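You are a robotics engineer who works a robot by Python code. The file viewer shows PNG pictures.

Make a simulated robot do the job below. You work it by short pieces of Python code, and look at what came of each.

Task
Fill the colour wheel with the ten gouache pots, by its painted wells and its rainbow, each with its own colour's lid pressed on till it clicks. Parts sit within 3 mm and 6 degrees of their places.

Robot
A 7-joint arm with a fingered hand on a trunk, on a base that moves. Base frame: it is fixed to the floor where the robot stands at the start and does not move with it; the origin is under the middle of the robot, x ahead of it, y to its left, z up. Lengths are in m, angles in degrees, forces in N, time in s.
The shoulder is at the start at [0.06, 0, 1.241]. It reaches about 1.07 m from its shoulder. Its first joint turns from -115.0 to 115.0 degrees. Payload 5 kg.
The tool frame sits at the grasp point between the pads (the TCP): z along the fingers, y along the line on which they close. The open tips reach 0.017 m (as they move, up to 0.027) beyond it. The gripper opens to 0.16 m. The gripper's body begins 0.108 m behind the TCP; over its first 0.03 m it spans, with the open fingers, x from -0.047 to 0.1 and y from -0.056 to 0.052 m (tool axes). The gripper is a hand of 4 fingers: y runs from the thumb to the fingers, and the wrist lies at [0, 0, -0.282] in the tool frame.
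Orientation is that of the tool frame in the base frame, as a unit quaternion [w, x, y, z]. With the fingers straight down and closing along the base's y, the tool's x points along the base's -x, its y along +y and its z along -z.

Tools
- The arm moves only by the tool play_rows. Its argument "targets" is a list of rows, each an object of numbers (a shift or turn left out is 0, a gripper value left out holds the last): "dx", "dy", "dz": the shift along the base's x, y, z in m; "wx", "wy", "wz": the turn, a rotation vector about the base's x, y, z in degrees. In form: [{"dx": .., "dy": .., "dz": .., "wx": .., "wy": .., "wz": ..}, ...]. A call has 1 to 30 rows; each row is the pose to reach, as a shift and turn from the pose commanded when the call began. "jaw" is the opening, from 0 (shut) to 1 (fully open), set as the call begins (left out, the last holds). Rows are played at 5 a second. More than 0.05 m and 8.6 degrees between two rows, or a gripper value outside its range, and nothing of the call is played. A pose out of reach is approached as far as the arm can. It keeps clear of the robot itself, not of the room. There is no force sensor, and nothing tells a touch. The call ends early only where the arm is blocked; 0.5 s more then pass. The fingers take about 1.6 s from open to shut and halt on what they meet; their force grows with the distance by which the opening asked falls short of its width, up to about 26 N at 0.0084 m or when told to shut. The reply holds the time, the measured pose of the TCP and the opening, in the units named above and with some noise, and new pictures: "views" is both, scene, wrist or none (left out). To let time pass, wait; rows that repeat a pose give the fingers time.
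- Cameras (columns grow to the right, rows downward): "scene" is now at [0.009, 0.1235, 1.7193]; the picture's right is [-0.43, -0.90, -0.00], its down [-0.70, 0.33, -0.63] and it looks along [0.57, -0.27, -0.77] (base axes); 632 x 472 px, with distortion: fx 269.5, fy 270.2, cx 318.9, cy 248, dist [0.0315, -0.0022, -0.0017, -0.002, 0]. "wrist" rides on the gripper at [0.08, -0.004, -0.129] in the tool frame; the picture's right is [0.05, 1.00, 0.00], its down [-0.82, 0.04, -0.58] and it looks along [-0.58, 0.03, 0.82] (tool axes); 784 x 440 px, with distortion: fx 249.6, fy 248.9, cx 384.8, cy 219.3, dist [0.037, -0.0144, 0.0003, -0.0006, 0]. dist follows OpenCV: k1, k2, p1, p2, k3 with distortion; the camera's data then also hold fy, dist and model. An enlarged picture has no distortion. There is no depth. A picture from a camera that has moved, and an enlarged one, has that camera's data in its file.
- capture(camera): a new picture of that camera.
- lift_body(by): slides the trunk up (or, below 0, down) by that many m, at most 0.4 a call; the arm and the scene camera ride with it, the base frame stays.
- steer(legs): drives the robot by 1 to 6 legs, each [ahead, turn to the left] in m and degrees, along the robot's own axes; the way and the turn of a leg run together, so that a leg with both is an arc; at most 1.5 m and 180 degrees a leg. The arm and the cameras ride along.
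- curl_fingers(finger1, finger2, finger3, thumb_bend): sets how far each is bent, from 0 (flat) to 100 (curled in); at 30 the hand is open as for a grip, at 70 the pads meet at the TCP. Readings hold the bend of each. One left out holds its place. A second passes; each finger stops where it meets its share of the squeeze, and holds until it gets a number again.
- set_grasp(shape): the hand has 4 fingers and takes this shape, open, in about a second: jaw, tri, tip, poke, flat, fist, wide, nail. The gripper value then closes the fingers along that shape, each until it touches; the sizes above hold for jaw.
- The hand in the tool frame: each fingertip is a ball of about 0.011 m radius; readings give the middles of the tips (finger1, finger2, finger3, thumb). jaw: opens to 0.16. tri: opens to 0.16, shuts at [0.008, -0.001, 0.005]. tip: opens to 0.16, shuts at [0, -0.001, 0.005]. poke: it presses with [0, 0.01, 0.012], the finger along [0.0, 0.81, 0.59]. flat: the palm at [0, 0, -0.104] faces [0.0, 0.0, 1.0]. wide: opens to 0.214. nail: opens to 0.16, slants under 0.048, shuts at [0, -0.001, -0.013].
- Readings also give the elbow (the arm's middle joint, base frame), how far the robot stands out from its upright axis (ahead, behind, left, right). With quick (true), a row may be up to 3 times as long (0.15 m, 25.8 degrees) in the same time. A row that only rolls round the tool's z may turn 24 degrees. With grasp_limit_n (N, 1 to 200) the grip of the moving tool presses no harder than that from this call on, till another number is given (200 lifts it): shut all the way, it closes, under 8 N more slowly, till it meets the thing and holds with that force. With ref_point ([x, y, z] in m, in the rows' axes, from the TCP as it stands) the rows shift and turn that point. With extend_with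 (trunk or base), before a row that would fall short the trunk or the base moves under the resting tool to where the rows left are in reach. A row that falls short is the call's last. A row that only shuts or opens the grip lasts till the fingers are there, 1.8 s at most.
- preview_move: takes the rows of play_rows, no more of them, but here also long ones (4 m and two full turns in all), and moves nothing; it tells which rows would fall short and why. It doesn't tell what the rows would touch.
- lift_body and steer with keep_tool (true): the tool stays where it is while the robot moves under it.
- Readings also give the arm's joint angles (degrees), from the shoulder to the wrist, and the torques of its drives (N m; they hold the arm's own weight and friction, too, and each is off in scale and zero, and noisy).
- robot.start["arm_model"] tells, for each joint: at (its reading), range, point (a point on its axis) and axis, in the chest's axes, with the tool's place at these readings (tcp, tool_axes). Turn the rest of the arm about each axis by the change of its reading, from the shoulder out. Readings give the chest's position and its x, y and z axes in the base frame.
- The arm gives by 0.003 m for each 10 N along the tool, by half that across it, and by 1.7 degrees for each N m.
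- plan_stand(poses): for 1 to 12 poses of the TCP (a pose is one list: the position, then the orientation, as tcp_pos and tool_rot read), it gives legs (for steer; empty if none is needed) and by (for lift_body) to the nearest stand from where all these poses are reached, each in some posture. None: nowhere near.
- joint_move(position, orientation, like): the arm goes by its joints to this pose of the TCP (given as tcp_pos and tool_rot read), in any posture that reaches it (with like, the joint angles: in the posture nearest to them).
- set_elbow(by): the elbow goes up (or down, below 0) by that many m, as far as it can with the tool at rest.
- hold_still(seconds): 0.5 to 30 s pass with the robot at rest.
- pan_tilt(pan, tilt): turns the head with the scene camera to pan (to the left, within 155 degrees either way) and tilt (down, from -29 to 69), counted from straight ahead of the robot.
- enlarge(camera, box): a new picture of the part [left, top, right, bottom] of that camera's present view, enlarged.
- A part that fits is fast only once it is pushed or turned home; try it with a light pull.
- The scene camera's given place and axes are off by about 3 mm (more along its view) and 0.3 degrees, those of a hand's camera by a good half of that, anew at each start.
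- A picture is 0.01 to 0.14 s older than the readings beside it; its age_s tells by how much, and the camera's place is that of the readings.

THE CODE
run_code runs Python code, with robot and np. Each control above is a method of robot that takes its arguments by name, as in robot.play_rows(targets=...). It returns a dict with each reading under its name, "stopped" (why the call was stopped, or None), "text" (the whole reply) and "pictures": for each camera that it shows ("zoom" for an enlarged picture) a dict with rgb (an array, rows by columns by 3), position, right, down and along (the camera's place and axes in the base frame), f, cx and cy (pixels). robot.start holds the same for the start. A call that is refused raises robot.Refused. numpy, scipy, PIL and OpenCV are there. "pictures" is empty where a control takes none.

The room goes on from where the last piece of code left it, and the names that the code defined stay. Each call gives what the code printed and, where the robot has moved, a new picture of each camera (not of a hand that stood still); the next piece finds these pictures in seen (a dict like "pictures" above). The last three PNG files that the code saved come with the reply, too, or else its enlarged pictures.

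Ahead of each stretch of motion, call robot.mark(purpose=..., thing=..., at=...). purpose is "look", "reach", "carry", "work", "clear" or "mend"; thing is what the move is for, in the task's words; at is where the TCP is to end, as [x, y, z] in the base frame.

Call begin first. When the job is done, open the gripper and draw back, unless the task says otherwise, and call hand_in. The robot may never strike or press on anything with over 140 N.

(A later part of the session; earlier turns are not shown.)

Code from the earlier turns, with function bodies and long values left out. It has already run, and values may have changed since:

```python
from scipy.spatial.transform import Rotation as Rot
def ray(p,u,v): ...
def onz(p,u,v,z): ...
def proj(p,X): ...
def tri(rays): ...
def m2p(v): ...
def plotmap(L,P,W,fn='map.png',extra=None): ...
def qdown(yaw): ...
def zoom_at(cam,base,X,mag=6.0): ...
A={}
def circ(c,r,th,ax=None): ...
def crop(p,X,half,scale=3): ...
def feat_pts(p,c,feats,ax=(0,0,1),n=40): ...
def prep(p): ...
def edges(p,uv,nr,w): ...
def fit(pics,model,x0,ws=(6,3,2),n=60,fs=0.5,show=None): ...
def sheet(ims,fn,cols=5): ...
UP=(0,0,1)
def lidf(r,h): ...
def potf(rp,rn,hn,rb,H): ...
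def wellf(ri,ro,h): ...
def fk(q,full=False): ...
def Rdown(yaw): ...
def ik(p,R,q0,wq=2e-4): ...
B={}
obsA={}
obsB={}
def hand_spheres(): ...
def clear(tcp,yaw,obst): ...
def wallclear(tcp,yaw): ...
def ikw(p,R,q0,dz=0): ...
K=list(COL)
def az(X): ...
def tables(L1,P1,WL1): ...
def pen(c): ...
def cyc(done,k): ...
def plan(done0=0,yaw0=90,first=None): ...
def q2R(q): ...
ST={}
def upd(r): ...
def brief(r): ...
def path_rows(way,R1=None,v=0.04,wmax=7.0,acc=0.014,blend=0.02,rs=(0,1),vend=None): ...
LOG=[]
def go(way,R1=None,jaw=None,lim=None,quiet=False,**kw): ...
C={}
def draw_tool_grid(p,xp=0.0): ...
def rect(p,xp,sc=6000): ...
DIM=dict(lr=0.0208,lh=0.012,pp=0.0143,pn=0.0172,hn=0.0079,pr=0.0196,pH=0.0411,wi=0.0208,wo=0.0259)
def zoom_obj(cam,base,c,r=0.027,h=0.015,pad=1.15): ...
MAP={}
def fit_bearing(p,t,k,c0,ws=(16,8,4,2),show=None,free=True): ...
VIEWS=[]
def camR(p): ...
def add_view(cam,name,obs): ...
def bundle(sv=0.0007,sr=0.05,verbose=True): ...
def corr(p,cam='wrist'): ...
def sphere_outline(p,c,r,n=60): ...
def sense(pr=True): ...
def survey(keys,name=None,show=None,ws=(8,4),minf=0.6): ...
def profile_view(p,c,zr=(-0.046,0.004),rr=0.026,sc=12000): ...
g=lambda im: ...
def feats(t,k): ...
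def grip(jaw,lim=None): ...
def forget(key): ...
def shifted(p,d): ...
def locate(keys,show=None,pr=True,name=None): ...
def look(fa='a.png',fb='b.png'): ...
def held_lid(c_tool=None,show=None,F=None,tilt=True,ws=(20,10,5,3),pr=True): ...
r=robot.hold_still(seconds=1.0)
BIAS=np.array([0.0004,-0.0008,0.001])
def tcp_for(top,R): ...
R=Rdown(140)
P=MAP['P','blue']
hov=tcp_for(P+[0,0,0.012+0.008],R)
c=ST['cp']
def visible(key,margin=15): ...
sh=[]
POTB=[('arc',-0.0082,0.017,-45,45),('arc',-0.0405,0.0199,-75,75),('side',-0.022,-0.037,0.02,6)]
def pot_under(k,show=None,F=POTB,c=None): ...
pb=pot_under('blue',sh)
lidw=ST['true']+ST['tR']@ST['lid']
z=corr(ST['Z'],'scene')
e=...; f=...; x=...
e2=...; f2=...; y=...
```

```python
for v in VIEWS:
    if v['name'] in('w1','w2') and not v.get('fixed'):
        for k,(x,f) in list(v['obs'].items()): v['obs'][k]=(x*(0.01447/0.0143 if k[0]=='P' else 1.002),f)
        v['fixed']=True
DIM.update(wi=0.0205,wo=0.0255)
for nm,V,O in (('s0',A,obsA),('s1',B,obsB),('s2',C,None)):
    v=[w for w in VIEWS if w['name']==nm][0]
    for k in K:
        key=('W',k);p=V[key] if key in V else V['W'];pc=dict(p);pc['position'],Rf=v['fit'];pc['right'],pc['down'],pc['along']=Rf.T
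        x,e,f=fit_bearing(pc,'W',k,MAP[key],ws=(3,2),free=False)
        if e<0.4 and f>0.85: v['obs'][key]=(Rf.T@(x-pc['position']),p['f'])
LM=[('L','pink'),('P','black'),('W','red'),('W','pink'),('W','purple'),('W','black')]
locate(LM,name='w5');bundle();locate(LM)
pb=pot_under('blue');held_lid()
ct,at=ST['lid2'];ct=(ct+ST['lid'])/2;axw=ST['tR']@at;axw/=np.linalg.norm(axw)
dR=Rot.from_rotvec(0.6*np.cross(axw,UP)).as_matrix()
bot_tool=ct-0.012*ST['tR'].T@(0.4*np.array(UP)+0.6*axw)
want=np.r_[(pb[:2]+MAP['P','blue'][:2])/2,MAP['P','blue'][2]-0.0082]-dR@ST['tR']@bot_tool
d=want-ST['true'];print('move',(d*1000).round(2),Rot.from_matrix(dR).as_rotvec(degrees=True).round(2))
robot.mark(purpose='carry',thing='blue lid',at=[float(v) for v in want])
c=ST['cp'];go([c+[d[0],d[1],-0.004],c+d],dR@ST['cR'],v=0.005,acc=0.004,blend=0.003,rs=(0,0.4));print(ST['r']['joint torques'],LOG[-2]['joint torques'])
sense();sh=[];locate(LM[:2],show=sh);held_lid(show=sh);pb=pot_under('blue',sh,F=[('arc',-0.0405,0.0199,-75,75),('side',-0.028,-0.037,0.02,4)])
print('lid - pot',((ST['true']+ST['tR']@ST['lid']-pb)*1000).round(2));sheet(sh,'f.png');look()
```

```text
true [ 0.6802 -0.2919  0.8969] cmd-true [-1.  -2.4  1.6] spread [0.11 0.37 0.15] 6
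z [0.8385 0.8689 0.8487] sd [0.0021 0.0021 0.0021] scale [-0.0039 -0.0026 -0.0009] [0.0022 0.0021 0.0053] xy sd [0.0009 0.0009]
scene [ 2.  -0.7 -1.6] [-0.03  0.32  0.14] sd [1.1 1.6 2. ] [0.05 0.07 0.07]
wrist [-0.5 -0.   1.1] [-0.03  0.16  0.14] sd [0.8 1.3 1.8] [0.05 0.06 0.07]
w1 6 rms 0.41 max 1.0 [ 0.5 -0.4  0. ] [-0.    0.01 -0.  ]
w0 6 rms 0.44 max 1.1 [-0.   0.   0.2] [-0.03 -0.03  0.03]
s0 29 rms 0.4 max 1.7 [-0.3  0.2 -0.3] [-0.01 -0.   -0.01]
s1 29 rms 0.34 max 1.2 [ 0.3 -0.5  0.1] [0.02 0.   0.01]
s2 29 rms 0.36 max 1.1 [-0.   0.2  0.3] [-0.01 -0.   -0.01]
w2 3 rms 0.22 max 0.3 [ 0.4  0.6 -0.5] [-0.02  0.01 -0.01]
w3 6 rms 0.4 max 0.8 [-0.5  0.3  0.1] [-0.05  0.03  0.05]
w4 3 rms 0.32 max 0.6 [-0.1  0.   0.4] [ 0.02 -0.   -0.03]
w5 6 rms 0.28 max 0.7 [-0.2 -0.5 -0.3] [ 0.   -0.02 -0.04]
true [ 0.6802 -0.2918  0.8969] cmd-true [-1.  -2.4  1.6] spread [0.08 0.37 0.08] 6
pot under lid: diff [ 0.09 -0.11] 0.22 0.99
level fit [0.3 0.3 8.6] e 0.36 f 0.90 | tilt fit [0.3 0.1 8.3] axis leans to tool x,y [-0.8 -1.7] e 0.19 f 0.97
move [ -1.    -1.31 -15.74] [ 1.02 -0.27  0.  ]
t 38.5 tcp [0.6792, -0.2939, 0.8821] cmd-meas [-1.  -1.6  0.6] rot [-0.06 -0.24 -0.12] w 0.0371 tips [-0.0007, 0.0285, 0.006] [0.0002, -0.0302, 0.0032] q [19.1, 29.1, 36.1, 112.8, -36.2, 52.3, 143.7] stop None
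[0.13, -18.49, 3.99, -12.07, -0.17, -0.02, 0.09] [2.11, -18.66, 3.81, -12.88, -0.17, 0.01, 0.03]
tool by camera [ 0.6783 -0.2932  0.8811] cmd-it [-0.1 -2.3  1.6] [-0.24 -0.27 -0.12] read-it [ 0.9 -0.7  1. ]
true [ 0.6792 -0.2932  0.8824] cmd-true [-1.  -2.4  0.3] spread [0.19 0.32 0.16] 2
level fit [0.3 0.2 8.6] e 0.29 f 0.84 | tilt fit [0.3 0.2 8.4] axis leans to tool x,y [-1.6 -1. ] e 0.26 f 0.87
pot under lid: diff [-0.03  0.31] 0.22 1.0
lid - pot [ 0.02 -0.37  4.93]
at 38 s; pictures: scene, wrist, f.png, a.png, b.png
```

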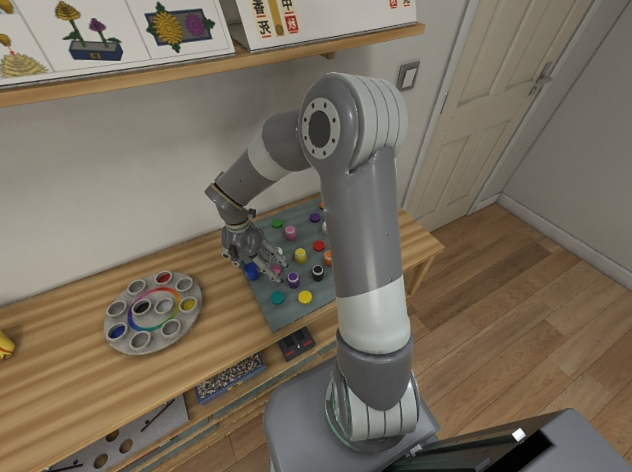

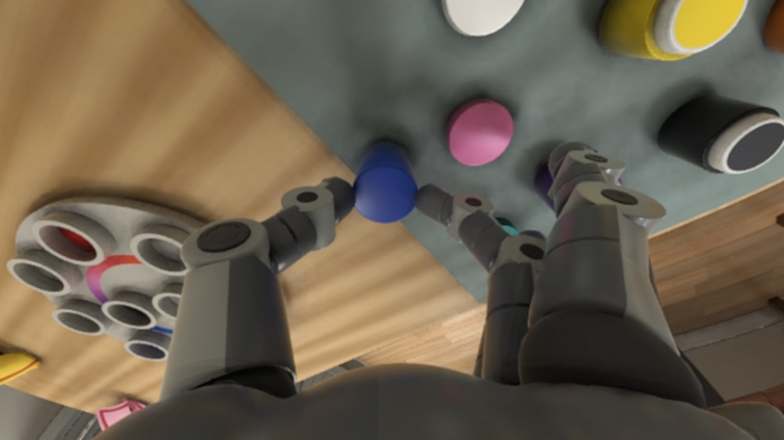

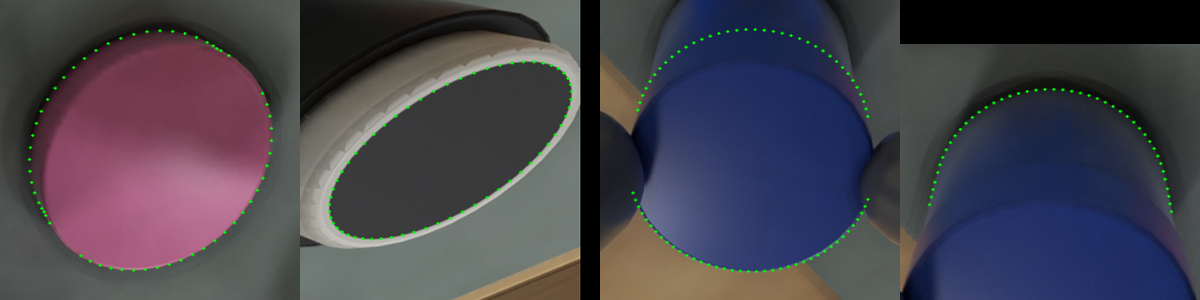

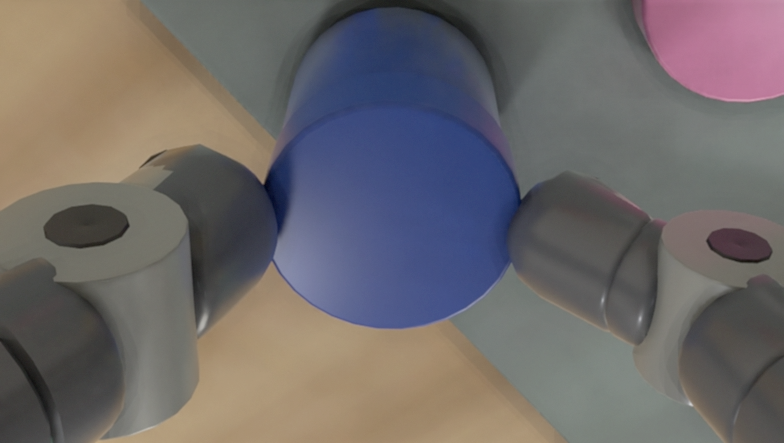

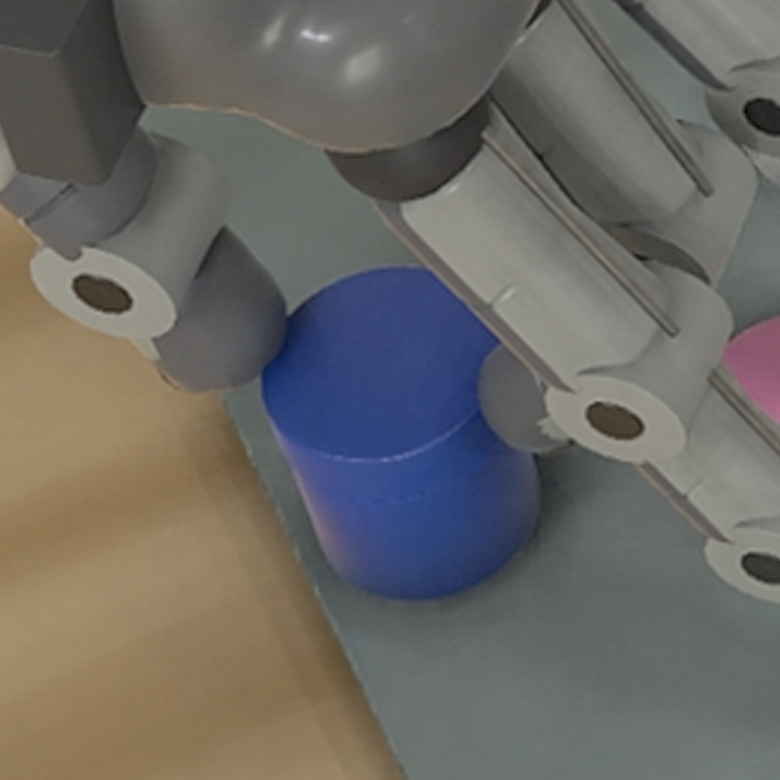

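```python
ONF=[('arc',0,0.0207,105,255),('arc',-0.0004,0.0208,-70,70)]
def state(k,LM,sh=None):
    sense(pr=False);locate(LM,pr=True)
    held_lid(show=sh,F=ONF,tilt=False,ws=(12,6,3))
    pb=pot_under(k,sh,F=[('arc',-0.0405,0.0199,-75,75),('side',-0.028,-0.037,0.02,4)])
    print('lid - pot',((ST['true']+ST['tR']@ST['lid']-pb)*1000).round(2),'torques',ST['r']['joint torques'])
def scene_lid(k,c=None,show=None):
    """height of the lid's rim over the pot's foot, from the scene camera"""
    s=robot.capture(camera='scene')['pictures']['scene'];c=MAP['P',k] if c is None else c
    z=corr(zoom_at('scene',corr(s,'scene'),c-[0,0,0.015]),'scene')
    x,e,f=fit([z],lambda x,i:((x[0],x[1],c[2]),[('arc',-0.0405,0.0199,-75,75),('side',-0.02,-0.037,0.02,6)],UP),c[:2],ws=(4,2),show=show)
    y,e2,f2=fit([z],lambda y,i:((x[0],x[1],c[2]+y[0]),[('arc',0,0.0207,130,250)],UP),[0.0045],ws=(3,2),show=show)
    print('scene: lid top over pot top %.2f mm'%(y[0]*1000),round(e,2),round(f,2),round(e2,2),round(f2,2));return z
sh=[];state('blue',LM[:2],sh);Zb=scene_lid('blue',show=sh)
robot.mark(purpose='work',thing='blue lid',at=[float(v) for v in ST['true']-[0,0,0.003]])
go([ST['cp']+[0,0,-0.006]],v=0.002,acc=0.003)
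state('blue',LM[:2],sh);Za=scene_lid('blue',show=sh);sheet(sh,'f.png',4);look()
```

```text
true [ 0.6792 -0.2932  0.8824] cmd-true [-1.  -2.4  0.3] spread [0.2  0.32 0.17] 2
level fit [0.9 0.1 7.8] e 0.36 f 0.85
pot under lid: diff [-0.03  0.3 ] 0.23 1.0
lid - pot [ 0.56 -0.68  5.69] torques [0.13, -18.49, 3.99, -12.07, -0.17, -0.02, 0.09]
scene: lid top over pot top 3.94 mm 0.08 0.97 0.32 0.7
t 39.5 tcp [0.6805, -0.2934, 0.88] cmd-meas [-2.3 -2.1 -3.3] rot [-0.2   0.06 -0.23] w 0.0381 tips [-0.0007, 0.0285, 0.006] [0.0002, -0.0302, 0.0032] q [18.9, 29.3, 35.8, 113.0, -36.2, 51.4, 144.3] stop None
true [ 0.6797 -0.2924  0.8794] cmd-true [-1.5 -3.1 -2.7] spread [0.36 0.35 0.27] 2
level fit [0.9 0.7 5.8] e 0.18 f 0.87
pot under lid: diff [0.13 0.34] 0.23 1.0
lid - pot [ 0.53 -0.42  4.75] torques [0.43, -15.42, 2.5, -8.92, -0.23, 0.12, 0.03]
scene: lid top over pot top 2.77 mm 0.07 1.0 0.19 0.75
at 39 s; pictures: scene, wrist, f.png, a.png, b.png
```

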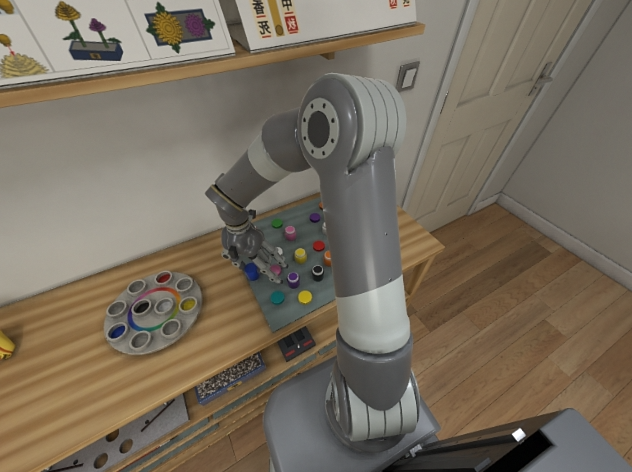

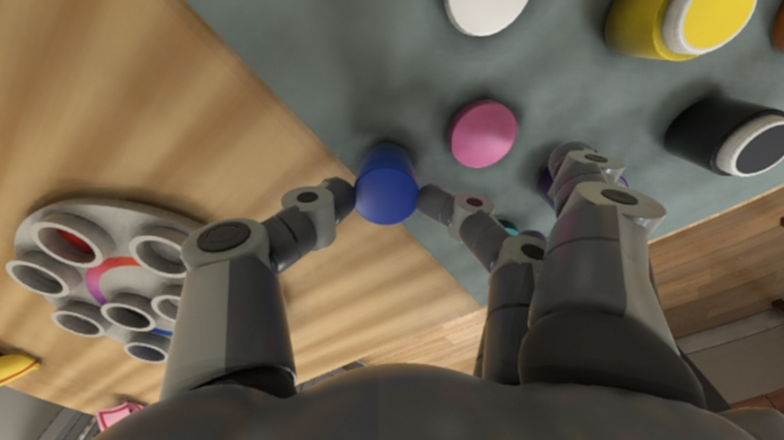

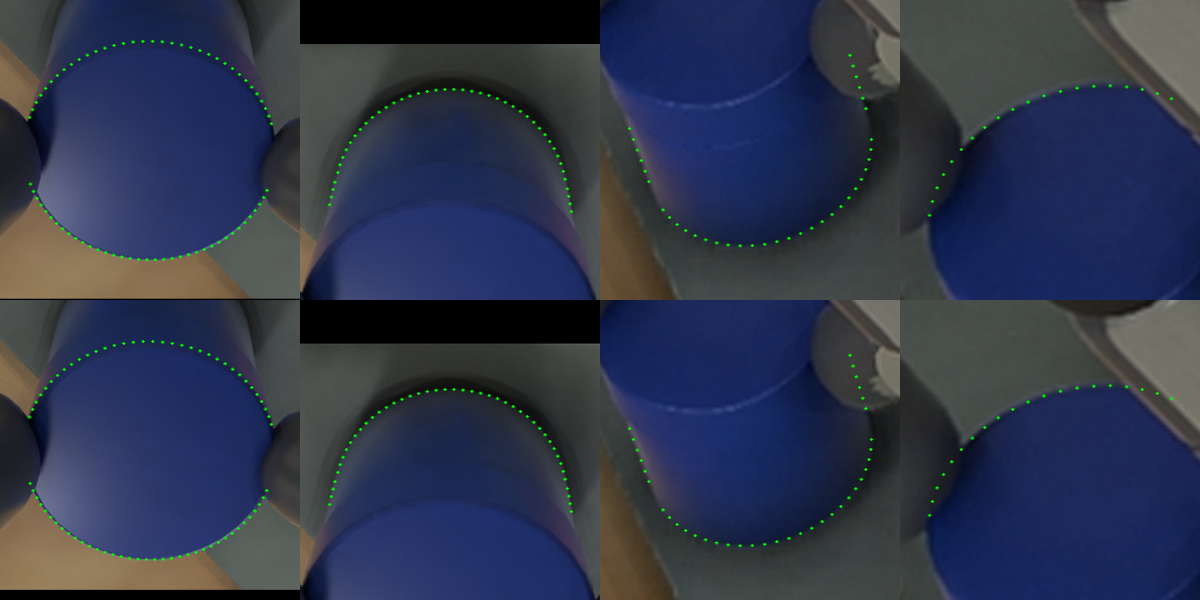

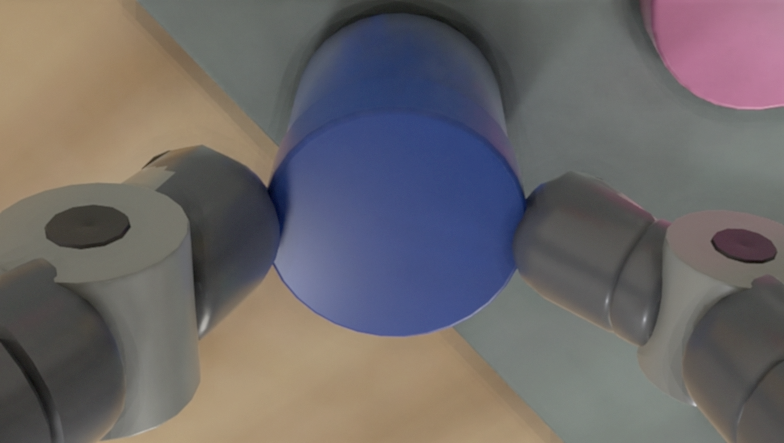

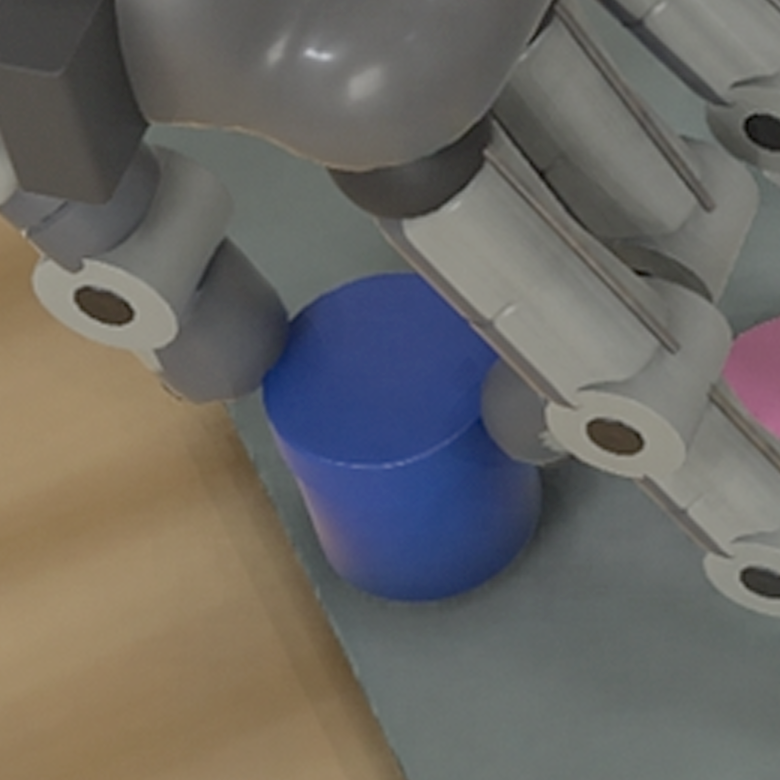

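```python
robot.mark(purpose='work',thing='blue lid (light pull)',at=[float(v) for v in ST['true']+[0,0,0.012]])
go([ST['cp']+[0,0,0.017]],v=0.006,acc=0.004)
sense(pr=False);locate(LM[:2]);sh=[];held_lid(show=sh,F=ONF,tilt=False,ws=(12,6,3));print(ST['r']['joint torques']);look()
```

```text
t 40.9 tcp [0.6777, -0.2939, 0.8934] cmd-meas [ 0.5 -1.6  0.3] rot [-0.28 -0.16  0.13] w 0.0239 tips [0.0005, 0.0166, 0.0041] [0.0, -0.0218, 0.003] q [19.4, 27.8, 36.4, 112.8, -35.2, 53.3, 142.6] stop None
true [ 0.6782 -0.2929  0.8925] cmd-true [-0.  -2.6  1.2] spread [0.22 0.28 0.2 ] 2
level fit [ 0.2 -0.1  2.8] e 0.90 f 0.50
[0.29, -17.15, 3.42, -14.0, -0.29, 0.13, -0.05]
at 42 s; pictures: scene, wrist, a.png, b.png
```

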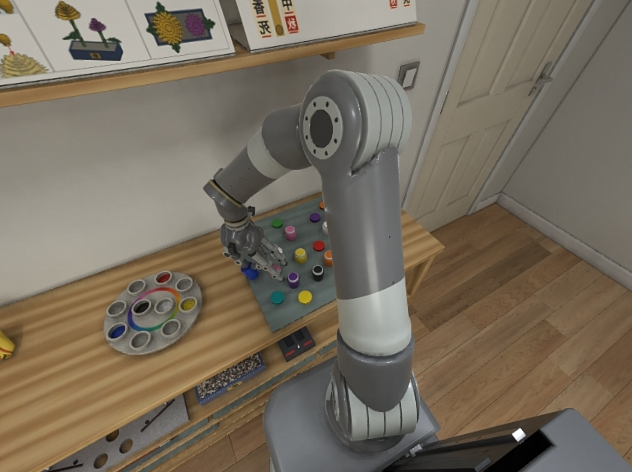

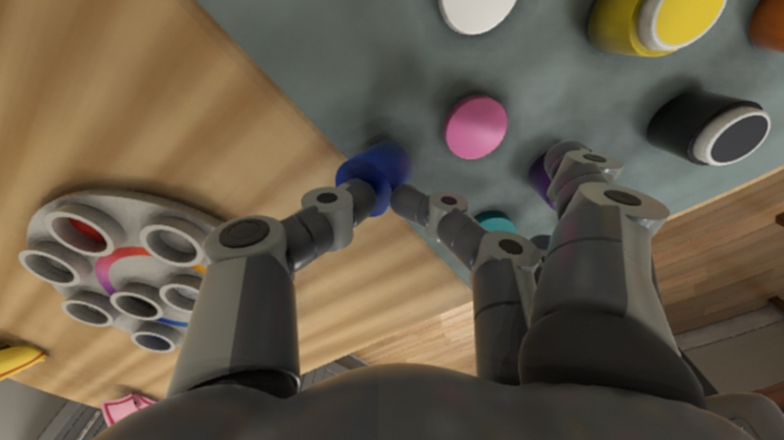

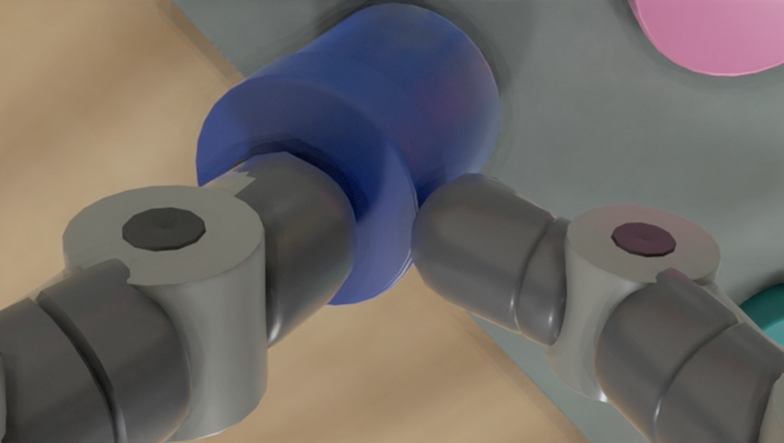

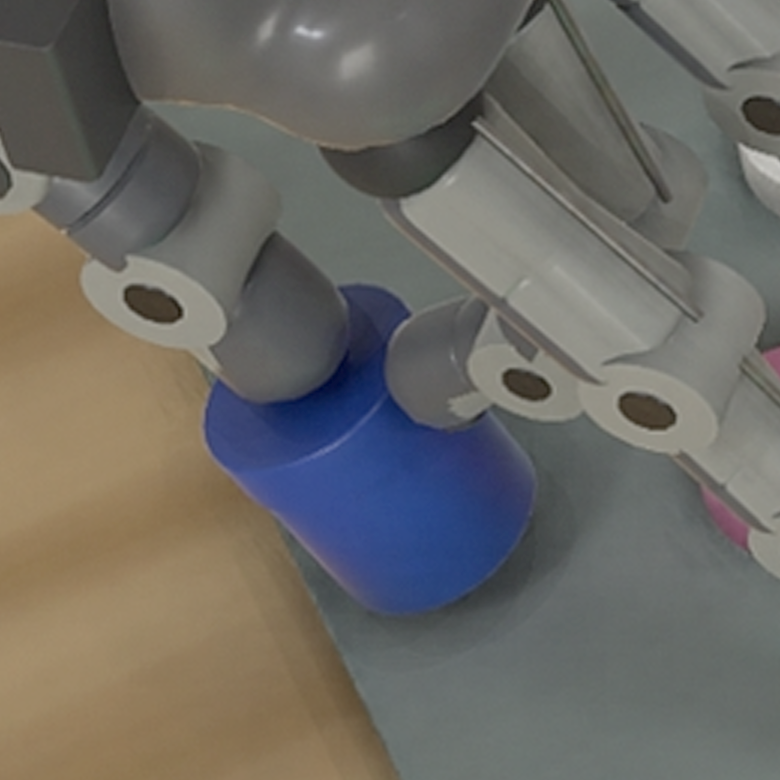

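```python
sense();print(robot.preview_move(targets=[{}])['text'])
locate(LM[:2])
s=robot.capture(camera='scene')['pictures']['scene'];z=corr(zoom_at('scene',corr(s,'scene'),MAP['P','blue']-[0,0,0.015]),'scene')
ty=ST['tR'][:,1];foot=MAP['P','blue']-[0,0,0.042]
def m(x,i):
    ax=np.array([x[3]*30,x[4]*30,1.]);return (x[:3],[('arc',0.0015,0.0199,-70,70),('side',0.005,0.03,0.02,6),('arc',0.046,0.0207,-80,0)],ax)
sh=[]
x,e,f=fit([z],m,[*(foot+[0,0,0.007]),*(-ty[:2]*np.tan(np.radians(20))/30)],ws=(10,6,3,2),show=sh)
print(((x[:3]-foot)*1000).round(1),np.degrees(np.arctan(np.hypot(x[3],x[4])*30)),e,f);sheet(sh,'f.png');look()
```

```text
tool by camera [ 0.6775 -0.2936  0.8913] cmd-it [ 0.7 -1.9  2.4] [-0.22 -0.06 -0.11] read-it [ 0.2 -0.3  2.1]
every row is in reach
fingertips at the last pose, as now bent (base frame): [[0.638, -0.388, 0.888], [0.67, -0.304, 0.889], [0.585, -0.359, 0.893], [0.69, -0.28, 0.891]]
true [ 0.6783 -0.2928  0.8925] cmd-true [-0.1 -2.7  1.2] spread [0.23 0.28 0.24] 2
[-14.8  -1.1  24. ] 21.91680604849167 0.2867282822334247 0.7659574468085106
at 42 s; pictures: scene, wrist, f.png, a.png, b.png
```

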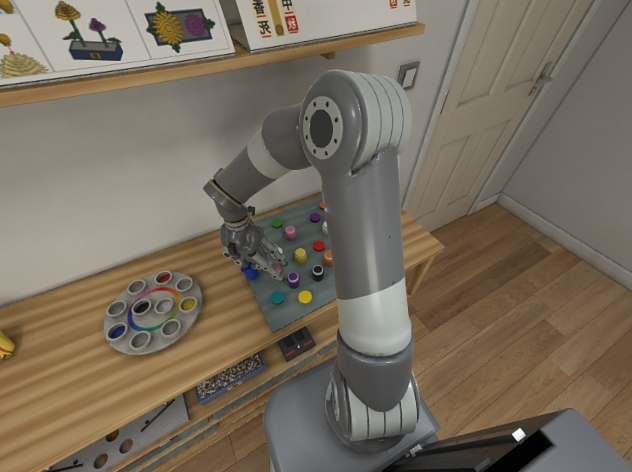

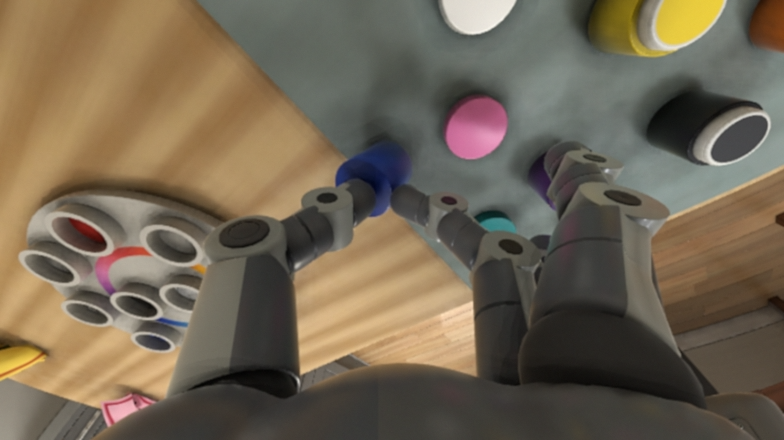

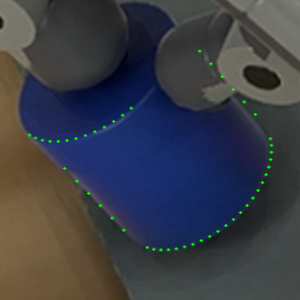

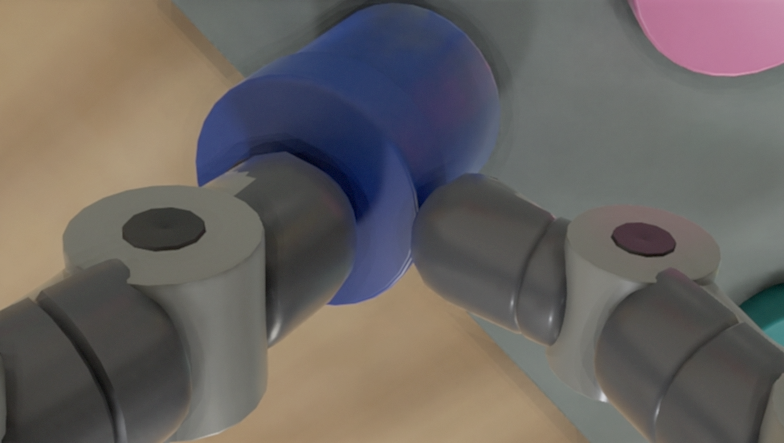

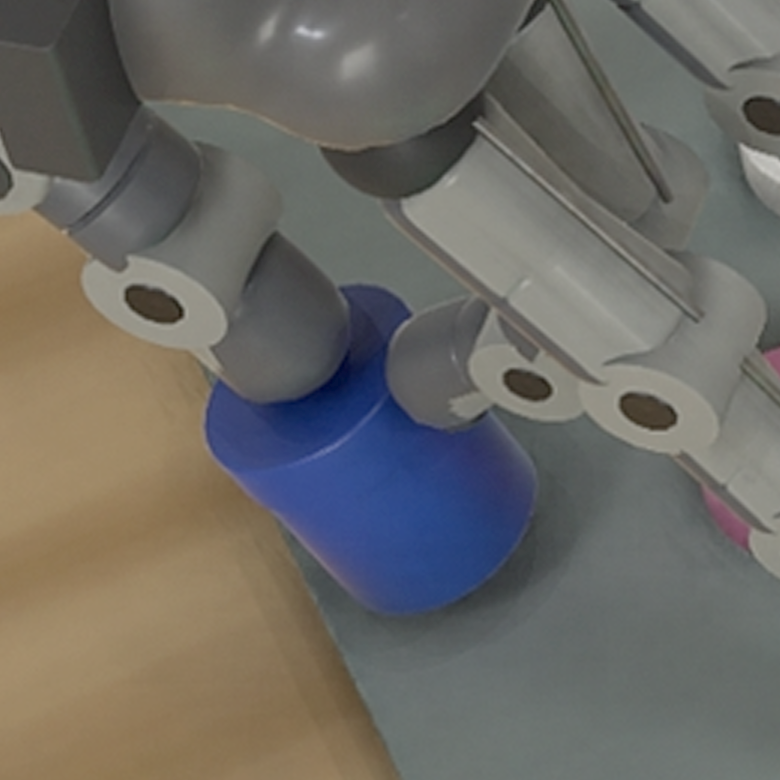

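```python
robot.mark(purpose='mend',thing='blue pot',at=[float(v) for v in ST['true']])
grip(0.34);print(ST['r']['fingertips'],ST['r']['bend'])
sense();look()
```

```text
t 42.9 tcp [0.6779, -0.2937, 0.8936] cmd-meas [ 0.3 -1.8  0.1] rot [-0.28 -0.16  0.13] w 0.0532 tips [0.0004, 0.0366, 0.006] [0.0002, -0.0401, 0.0043] q [19.4, 27.8, 36.4, 112.8, -35.2, 53.4, 142.5] stop None
[[0.0292, 0.1223, -0.0129], [0.0004, 0.0366, 0.006], [-0.0295, 0.1245, -0.0155], [0.0002, -0.0401, 0.0043]] [2.0, 57.0, 1.0, 57.0]
tool by camera [ 0.6776 -0.2935  0.8915] cmd-it [ 0.6 -2.   2.3] [-0.2  -0.09 -0.11] read-it [ 0.3 -0.2  2.1]
at 43 s; pictures: scene, wrist, a.png, b.png
```

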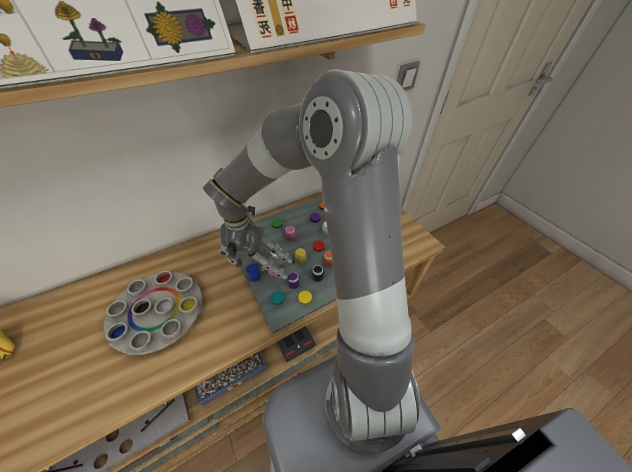

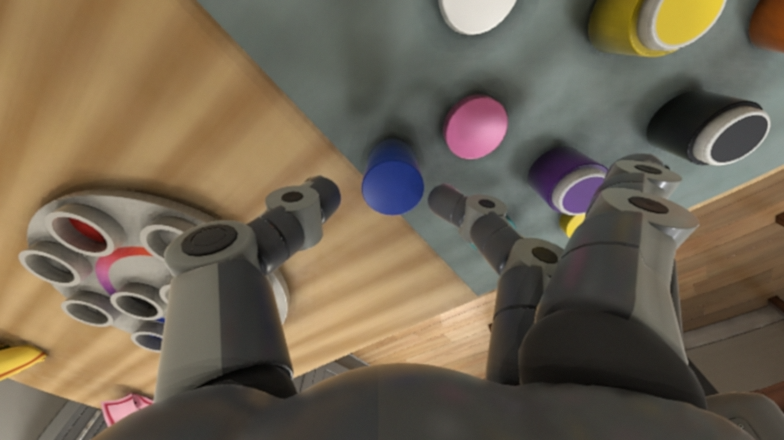

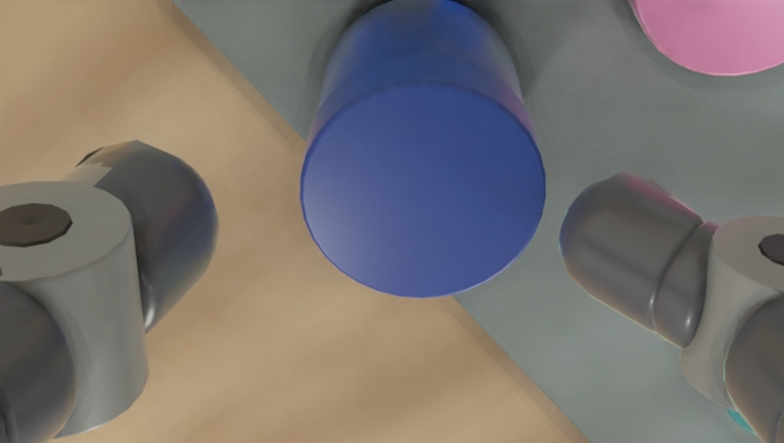

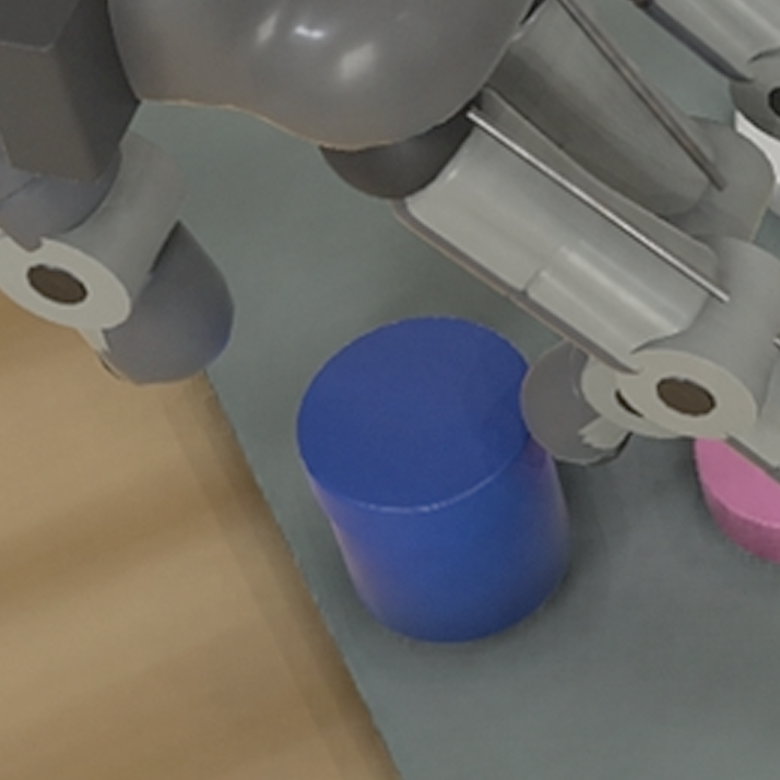

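```python
forget(('L','blue'));forget(('P','blue'))
CLOSED=lambda h:[('arc',h,0.0207,100,260),('arc',-0.0405,0.0199,-75,75),('side',-0.022,-0.037,0.02,5)]
def closed_pot(c,show=None,ws=(30,15,8,4,3)):
    Wc=shifted(corr(ST['W']),ST['off']);c=np.array(c,float)
    p=shifted(corr(zoom_obj('wrist',Wc,c+[0,0,0.004],r=0.027,h=0.05,pad=1.05)),ST['off'])
    x,e,f=fit([p],lambda x,i:((x[0],x[1],c[2]),CLOSED(0.0038),UP),c[:2],ws=ws,n=90)
    x,e,f=fit([p],lambda x,i:((x[0],x[1],c[2]),CLOSED(x[2]),UP),[*x,0.0038],ws=(4,3),n=90,show=show)
    print('closed pot diff',((x[:2]-c[:2])*1000).round(2),'lid top over pot top %.2f'%(x[2]*1000),round(e,2),round(f,2));return np.r_[x[:2],c[2]],x[2]
sh=[];locate(LM[:2]+[('W','red'),('W','pink')])
pb,h=closed_pot(MAP['P','blue']+0.005*ST['tR'][:,1]*[1,1,0],sh);MAP['P','blue']=pb
scene_lid('blue',show=sh);sheet(sh,'f.png')
R=Rdown(140)
want=pb+[0,0,0.0038-0.002]-R@[0,-0.0005,0]
robot.mark(purpose='mend',thing='blue pot',at=[float(v) for v in want])
d=want-ST['true'];c=ST['cp'];print(d)
go([c+[d[0],d[1],-0.004],c+d],R,v=0.008,acc=0.005,blend=0.004)
grip(0.19,lim=15);print(ST['r']['fingertips'],ST['r']['bend'])
sense(pr=False);locate(LM[:2]);held_lid([0,0,-0.002],show=sh,F=ONF,tilt=False,ws=(12,6,3));look()
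```

```text
true [ 0.6781 -0.2929  0.8923] cmd-true [ 0.1 -2.7  1.4] spread [0.27 0.27 0.4 ] 4
closed pot diff [-1.98  0.76] lid top over pot top 3.49 0.22 0.94
scene: lid top over pot top 2.86 mm 0.14 1.0 0.03 1.0
[-0.00430181 -0.0038537  -0.02162941]
t 44.4 tcp [0.6736, -0.298, 0.8714] cmd-meas [ 0.3 -1.4  0.7] rot [-0.18  0.19 -0.27] w 0.0532 tips [-0.0004, 0.0382, 0.0062] [0.0002, -0.0401, 0.0043] q [17.7, 29.0, 34.4, 114.3, -36.6, 50.3, 145.2] stop None
t 45.9 tcp [0.6737, -0.2981, 0.8713] cmd-meas [ 0.2 -1.3  0.8] rot [-0.18  0.19 -0.27] w 0.037 tips [-0.0007, 0.0271, 0.0057] [0.0001, -0.0292, 0.003] q [17.7, 29.0, 34.4, 114.3, -36.6, 50.3, 145.3] stop None
[[0.0296, 0.1125, -0.0037], [-0.0007, 0.0271, 0.0057], [-0.0303, 0.1121, -0.0051], [0.0001, -0.0292, 0.003]] [13.0, 62.0, 13.0, 61.0]
true [ 0.6735 -0.297   0.8717] cmd-true [ 0.4 -2.4  0.4] spread [0.27 0.41 0.29] 2
level fit [-1.2  0.3 -1.6] e 0.58 f 0.73
at 46 s; pictures: scene, wrist, f.png, a.png, b.png
```

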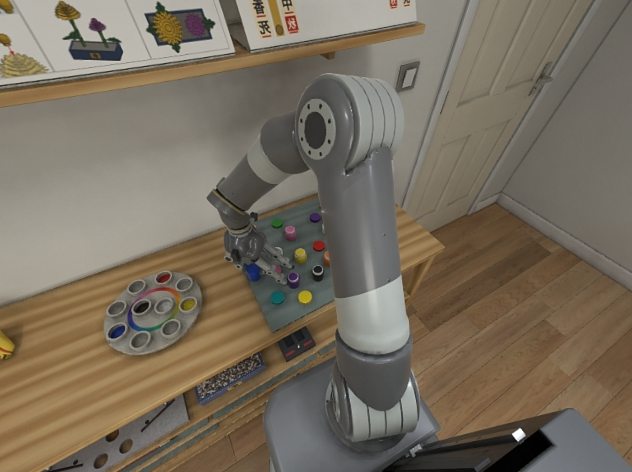

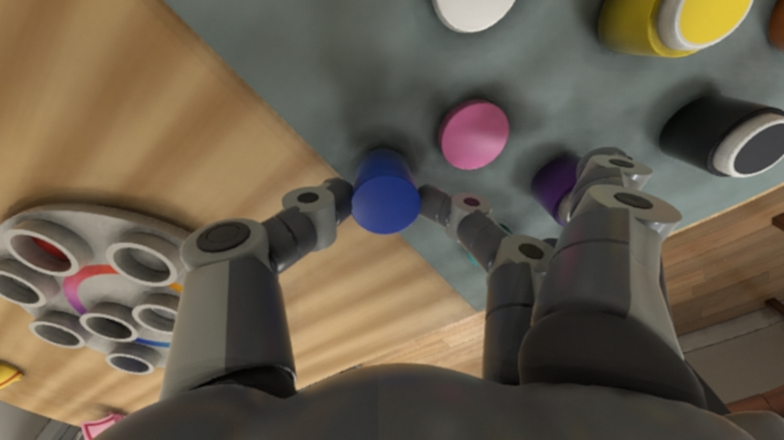

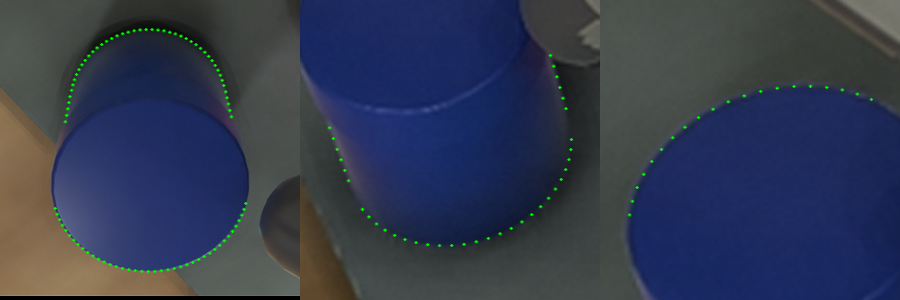

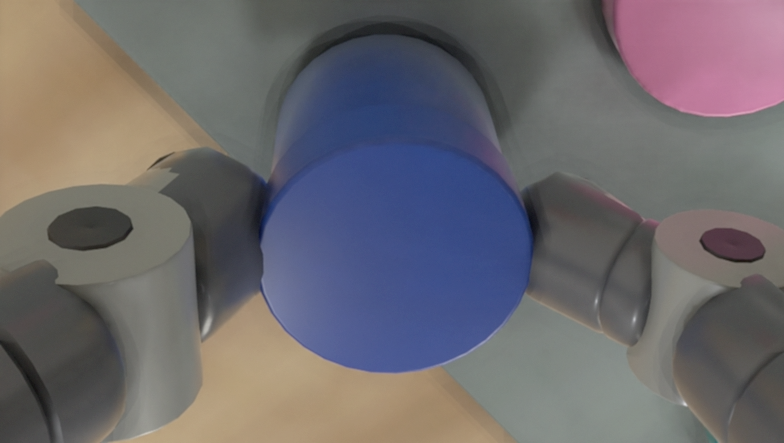

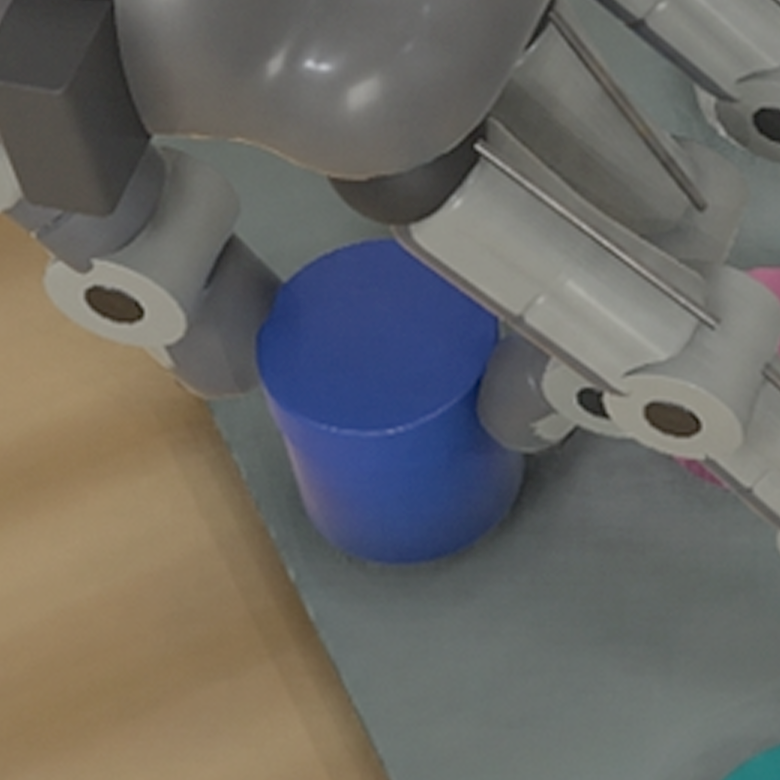

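```python
HP=[('arc',0,0.0207,105,255),('arc',-0.0440,0.0199,-75,75),('side',-0.027,-0.041,0.02,5)]
def held_pot(c_tool=None,show=None,ws=(20,10,5,3),ax0=(0,0)):
    """closed pot in the fingers: lid's top centre (tool frame) and axis"""
    Wc=corr(ST['W']);c_tool=ST['lid'] if c_tool is None else np.array(c_tool)
    c0=ST['tp']+ST['tR']@c_tool;p=corr(zoom_obj('wrist',Wc,c0,r=0.026,h=0.048,pad=1.05));ST['lz']=p
    x,e,f=fit([p],lambda x,i:(x,HP,UP),c0,ws=ws,n=90);ct=ST['tR'].T@(x-ST['tp'])
    y,e2,f2=fit([p],lambda y,i:(y[:3],HP,(y[3]*15,y[4]*15,1)),[*x,0,0],ws=(10,5,3),n=90,show=show)
    ax=np.array([y[3]*15,y[4]*15,1]);ax/=np.linalg.norm(ax);ct2=ST['tR'].T@(y[:3]-ST['tp']);at=ST['tR'].T@ax
    print('upright fit',(ct*1000).round(1),'e %.2f f %.2f'%(e,f),'| free fit',(ct2*1000).round(1),'leans (world x,y)',np.degrees(ax[:2]).round(1),'(tool x,y)',np.degrees(at[:2]).round(1),'e %.2f f %.2f'%(e2,f2))
    ST['pot']=(ct2,at);ST['lid']=ct2;return ct2,at
sh=[];held_pot([0,0,-0.001],sh)
robot.mark(purpose='work',thing='blue lid (light pull)',at=[float(v) for v in ST['true']+[0,0,0.015]])
go([ST['cp']+[0,0,0.016]],v=0.008,acc=0.005);print(ST['r']['fingertips'],ST['r']['bend'])
sense(pr=False);locate(LM[:2]);held_pot(show=sh);sheet(sh,'f.png');look()
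```

```text
upright fit [ 0.2 -1.  -3.3] e 0.59 f 0.66 | free fit [ 0.3  0.7 -3.2] leans (world x,y) [-1.4 -2. ] (tool x,y) [0.2 2.1] e 0.18 f 0.93
t 47.1 tcp [0.674, -0.2989, 0.8868] cmd-meas [-0.1 -0.5  1.3] rot [-0.14  0.29 -0.12] w 0.037 tips [-0.0007, 0.0271, 0.0057] [0.0001, -0.0292, 0.003] q [19.6, 27.9, 36.6, 113.9, -36.8, 52.6, 144.3] stop None
[[0.0297, 0.0965, 0.0039], [-0.0007, 0.0271, 0.0057], [-0.0296, 0.094, 0.0048], [0.0001, -0.0292, 0.003]] [25.0, 62.0, 27.0, 61.0]
true [ 0.674  -0.2974  0.8867] cmd-true [-0.1 -2.   1.4] spread [0.25 0.19 0.1 ] 2
upright fit [ 0.3 -1.  -3.6] e 0.54 f 0.65 | free fit [-0.1  0.7 -2.9] leans (world x,y) [-1.8 -1.8] (tool x,y) [-0.2  2.1] e 0.17 f 0.95
at 47 s; pictures: scene, wrist, f.png, a.png, b.png
```

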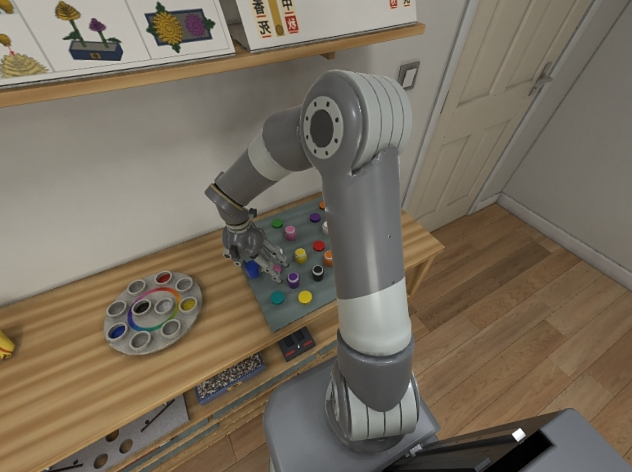

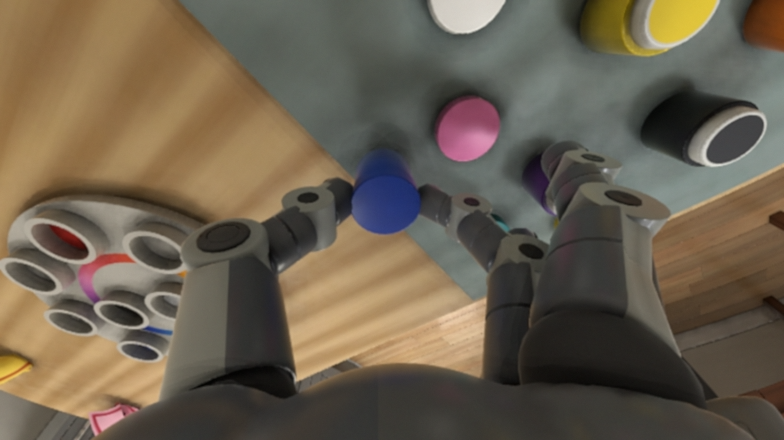

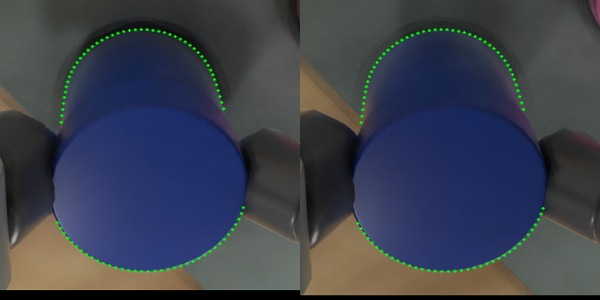

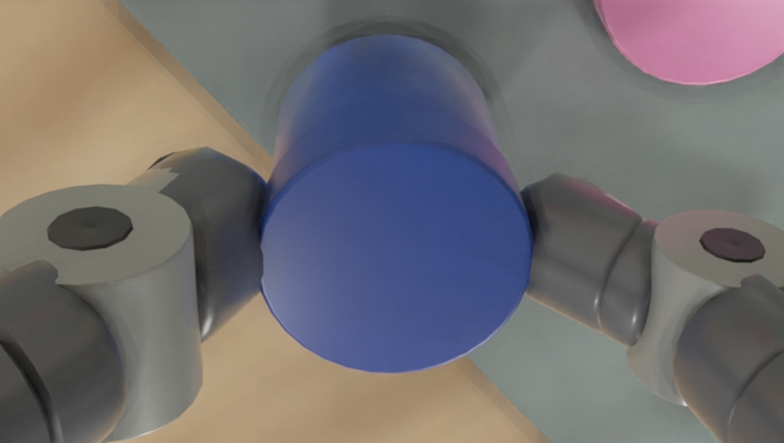

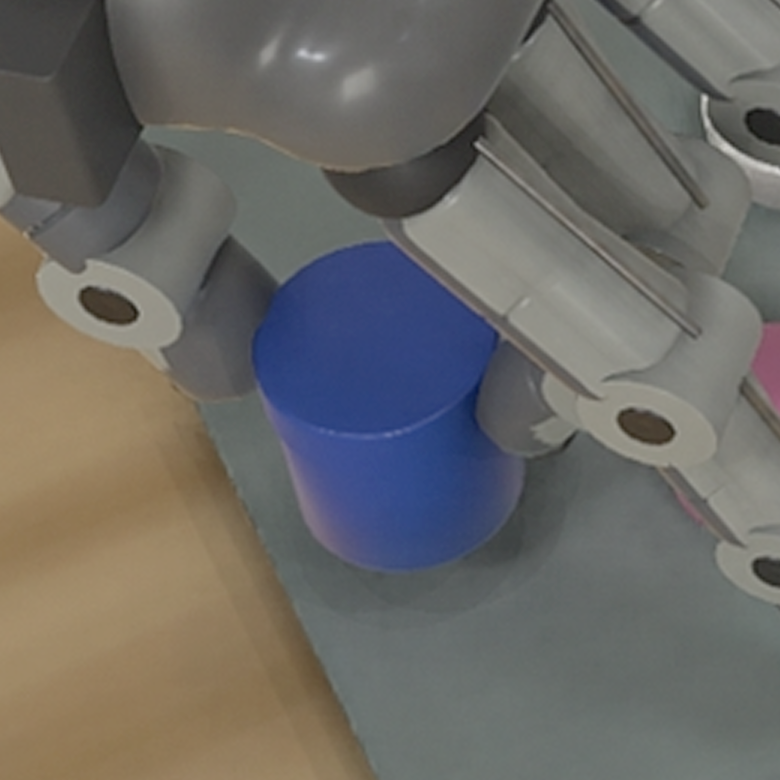

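```python
def upright(yaw,at):
    R=Rdown(yaw);a=R@at;a=a/np.linalg.norm(a);v=np.cross(a,UP);s=np.linalg.norm(v)
    return Rot.from_rotvec(v/max(s,1e-9)*np.arcsin(s)).as_matrix()@R
PH=0.0458
ct,at=ST['pot'];R=upright(170,at);Wl=MAP['W','blue']
hov=Wl+[0,0,0.007+PH]-R@ct
BIAS=np.array([0.0,-0.002,0.0013])
c=ST['cp'];way=[[c[0],c[1]+0.02,0.918],np.r_[hov[:2]+BIAS[:2],0.918],hov+BIAS]
kw=dict(blend=[(0.025,0.04),(0.06,0.012)],rs=(0.1,0.9))
rows,_,_=path_rows(way,R,**kw);print(len(rows),robot.preview_move(targets=rows)['text'])
robot.mark(purpose='carry',thing='blue pot',at=[float(v) for v in hov])
go(way,R,**kw);sense();sh=[];held_pot(show=sh)
print([(k,visible(k).mean(0).round()) for k in MAP if visible(k) is not None]);look()
```

```text
15 every row is in reach
fingertips at the last pose, as now bent (base frame): [[0.677, -0.007, 0.899], [0.66, 0.066, 0.895], [0.618, 0.004, 0.898], [0.669, 0.121, 0.895]]
t 50.6 tcp [0.6636, 0.0938, 0.8987] cmd-meas [ 0.8 -2.6  1.1] rot [-0.03  0.07 -0.13] w 0.0371 tips [-0.0007, 0.0271, 0.0057] [0.0001, -0.0292, 0.003] q [-26.4, 51.8, 36.8, 71.4, -54.5, 81.0, 139.7] stop None
tool by camera [0.6634 0.0935 0.897 ] cmd-it [ 1.1 -2.3  2.8] [-0.15 -0.05  0.02] read-it [0.2 0.3 1.7]
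upright fit [ 0.1  0.5 -3.1] e 0.17 f 0.99 | free fit [-0.1  0.6 -2.9] leans (world x,y) [-0.3 -0.2] (tool x,y) [-0.6  2.2] e 0.14 f 0.99
[(('W', 'yellow'), array([635., 139.])), (('W', 'green'), array([539., 209.])), (('W', 'teal'), array([450., 217.])), (('W', 'blue'), array([383., 166.])), (('P', 'black'), array([565., 213.])), (('W', 'black'), array([475.,  81.])), (('W', 'white'), array([557., 111.]))]
at 51 s; pictures: scene, wrist, a.png, b.png
```

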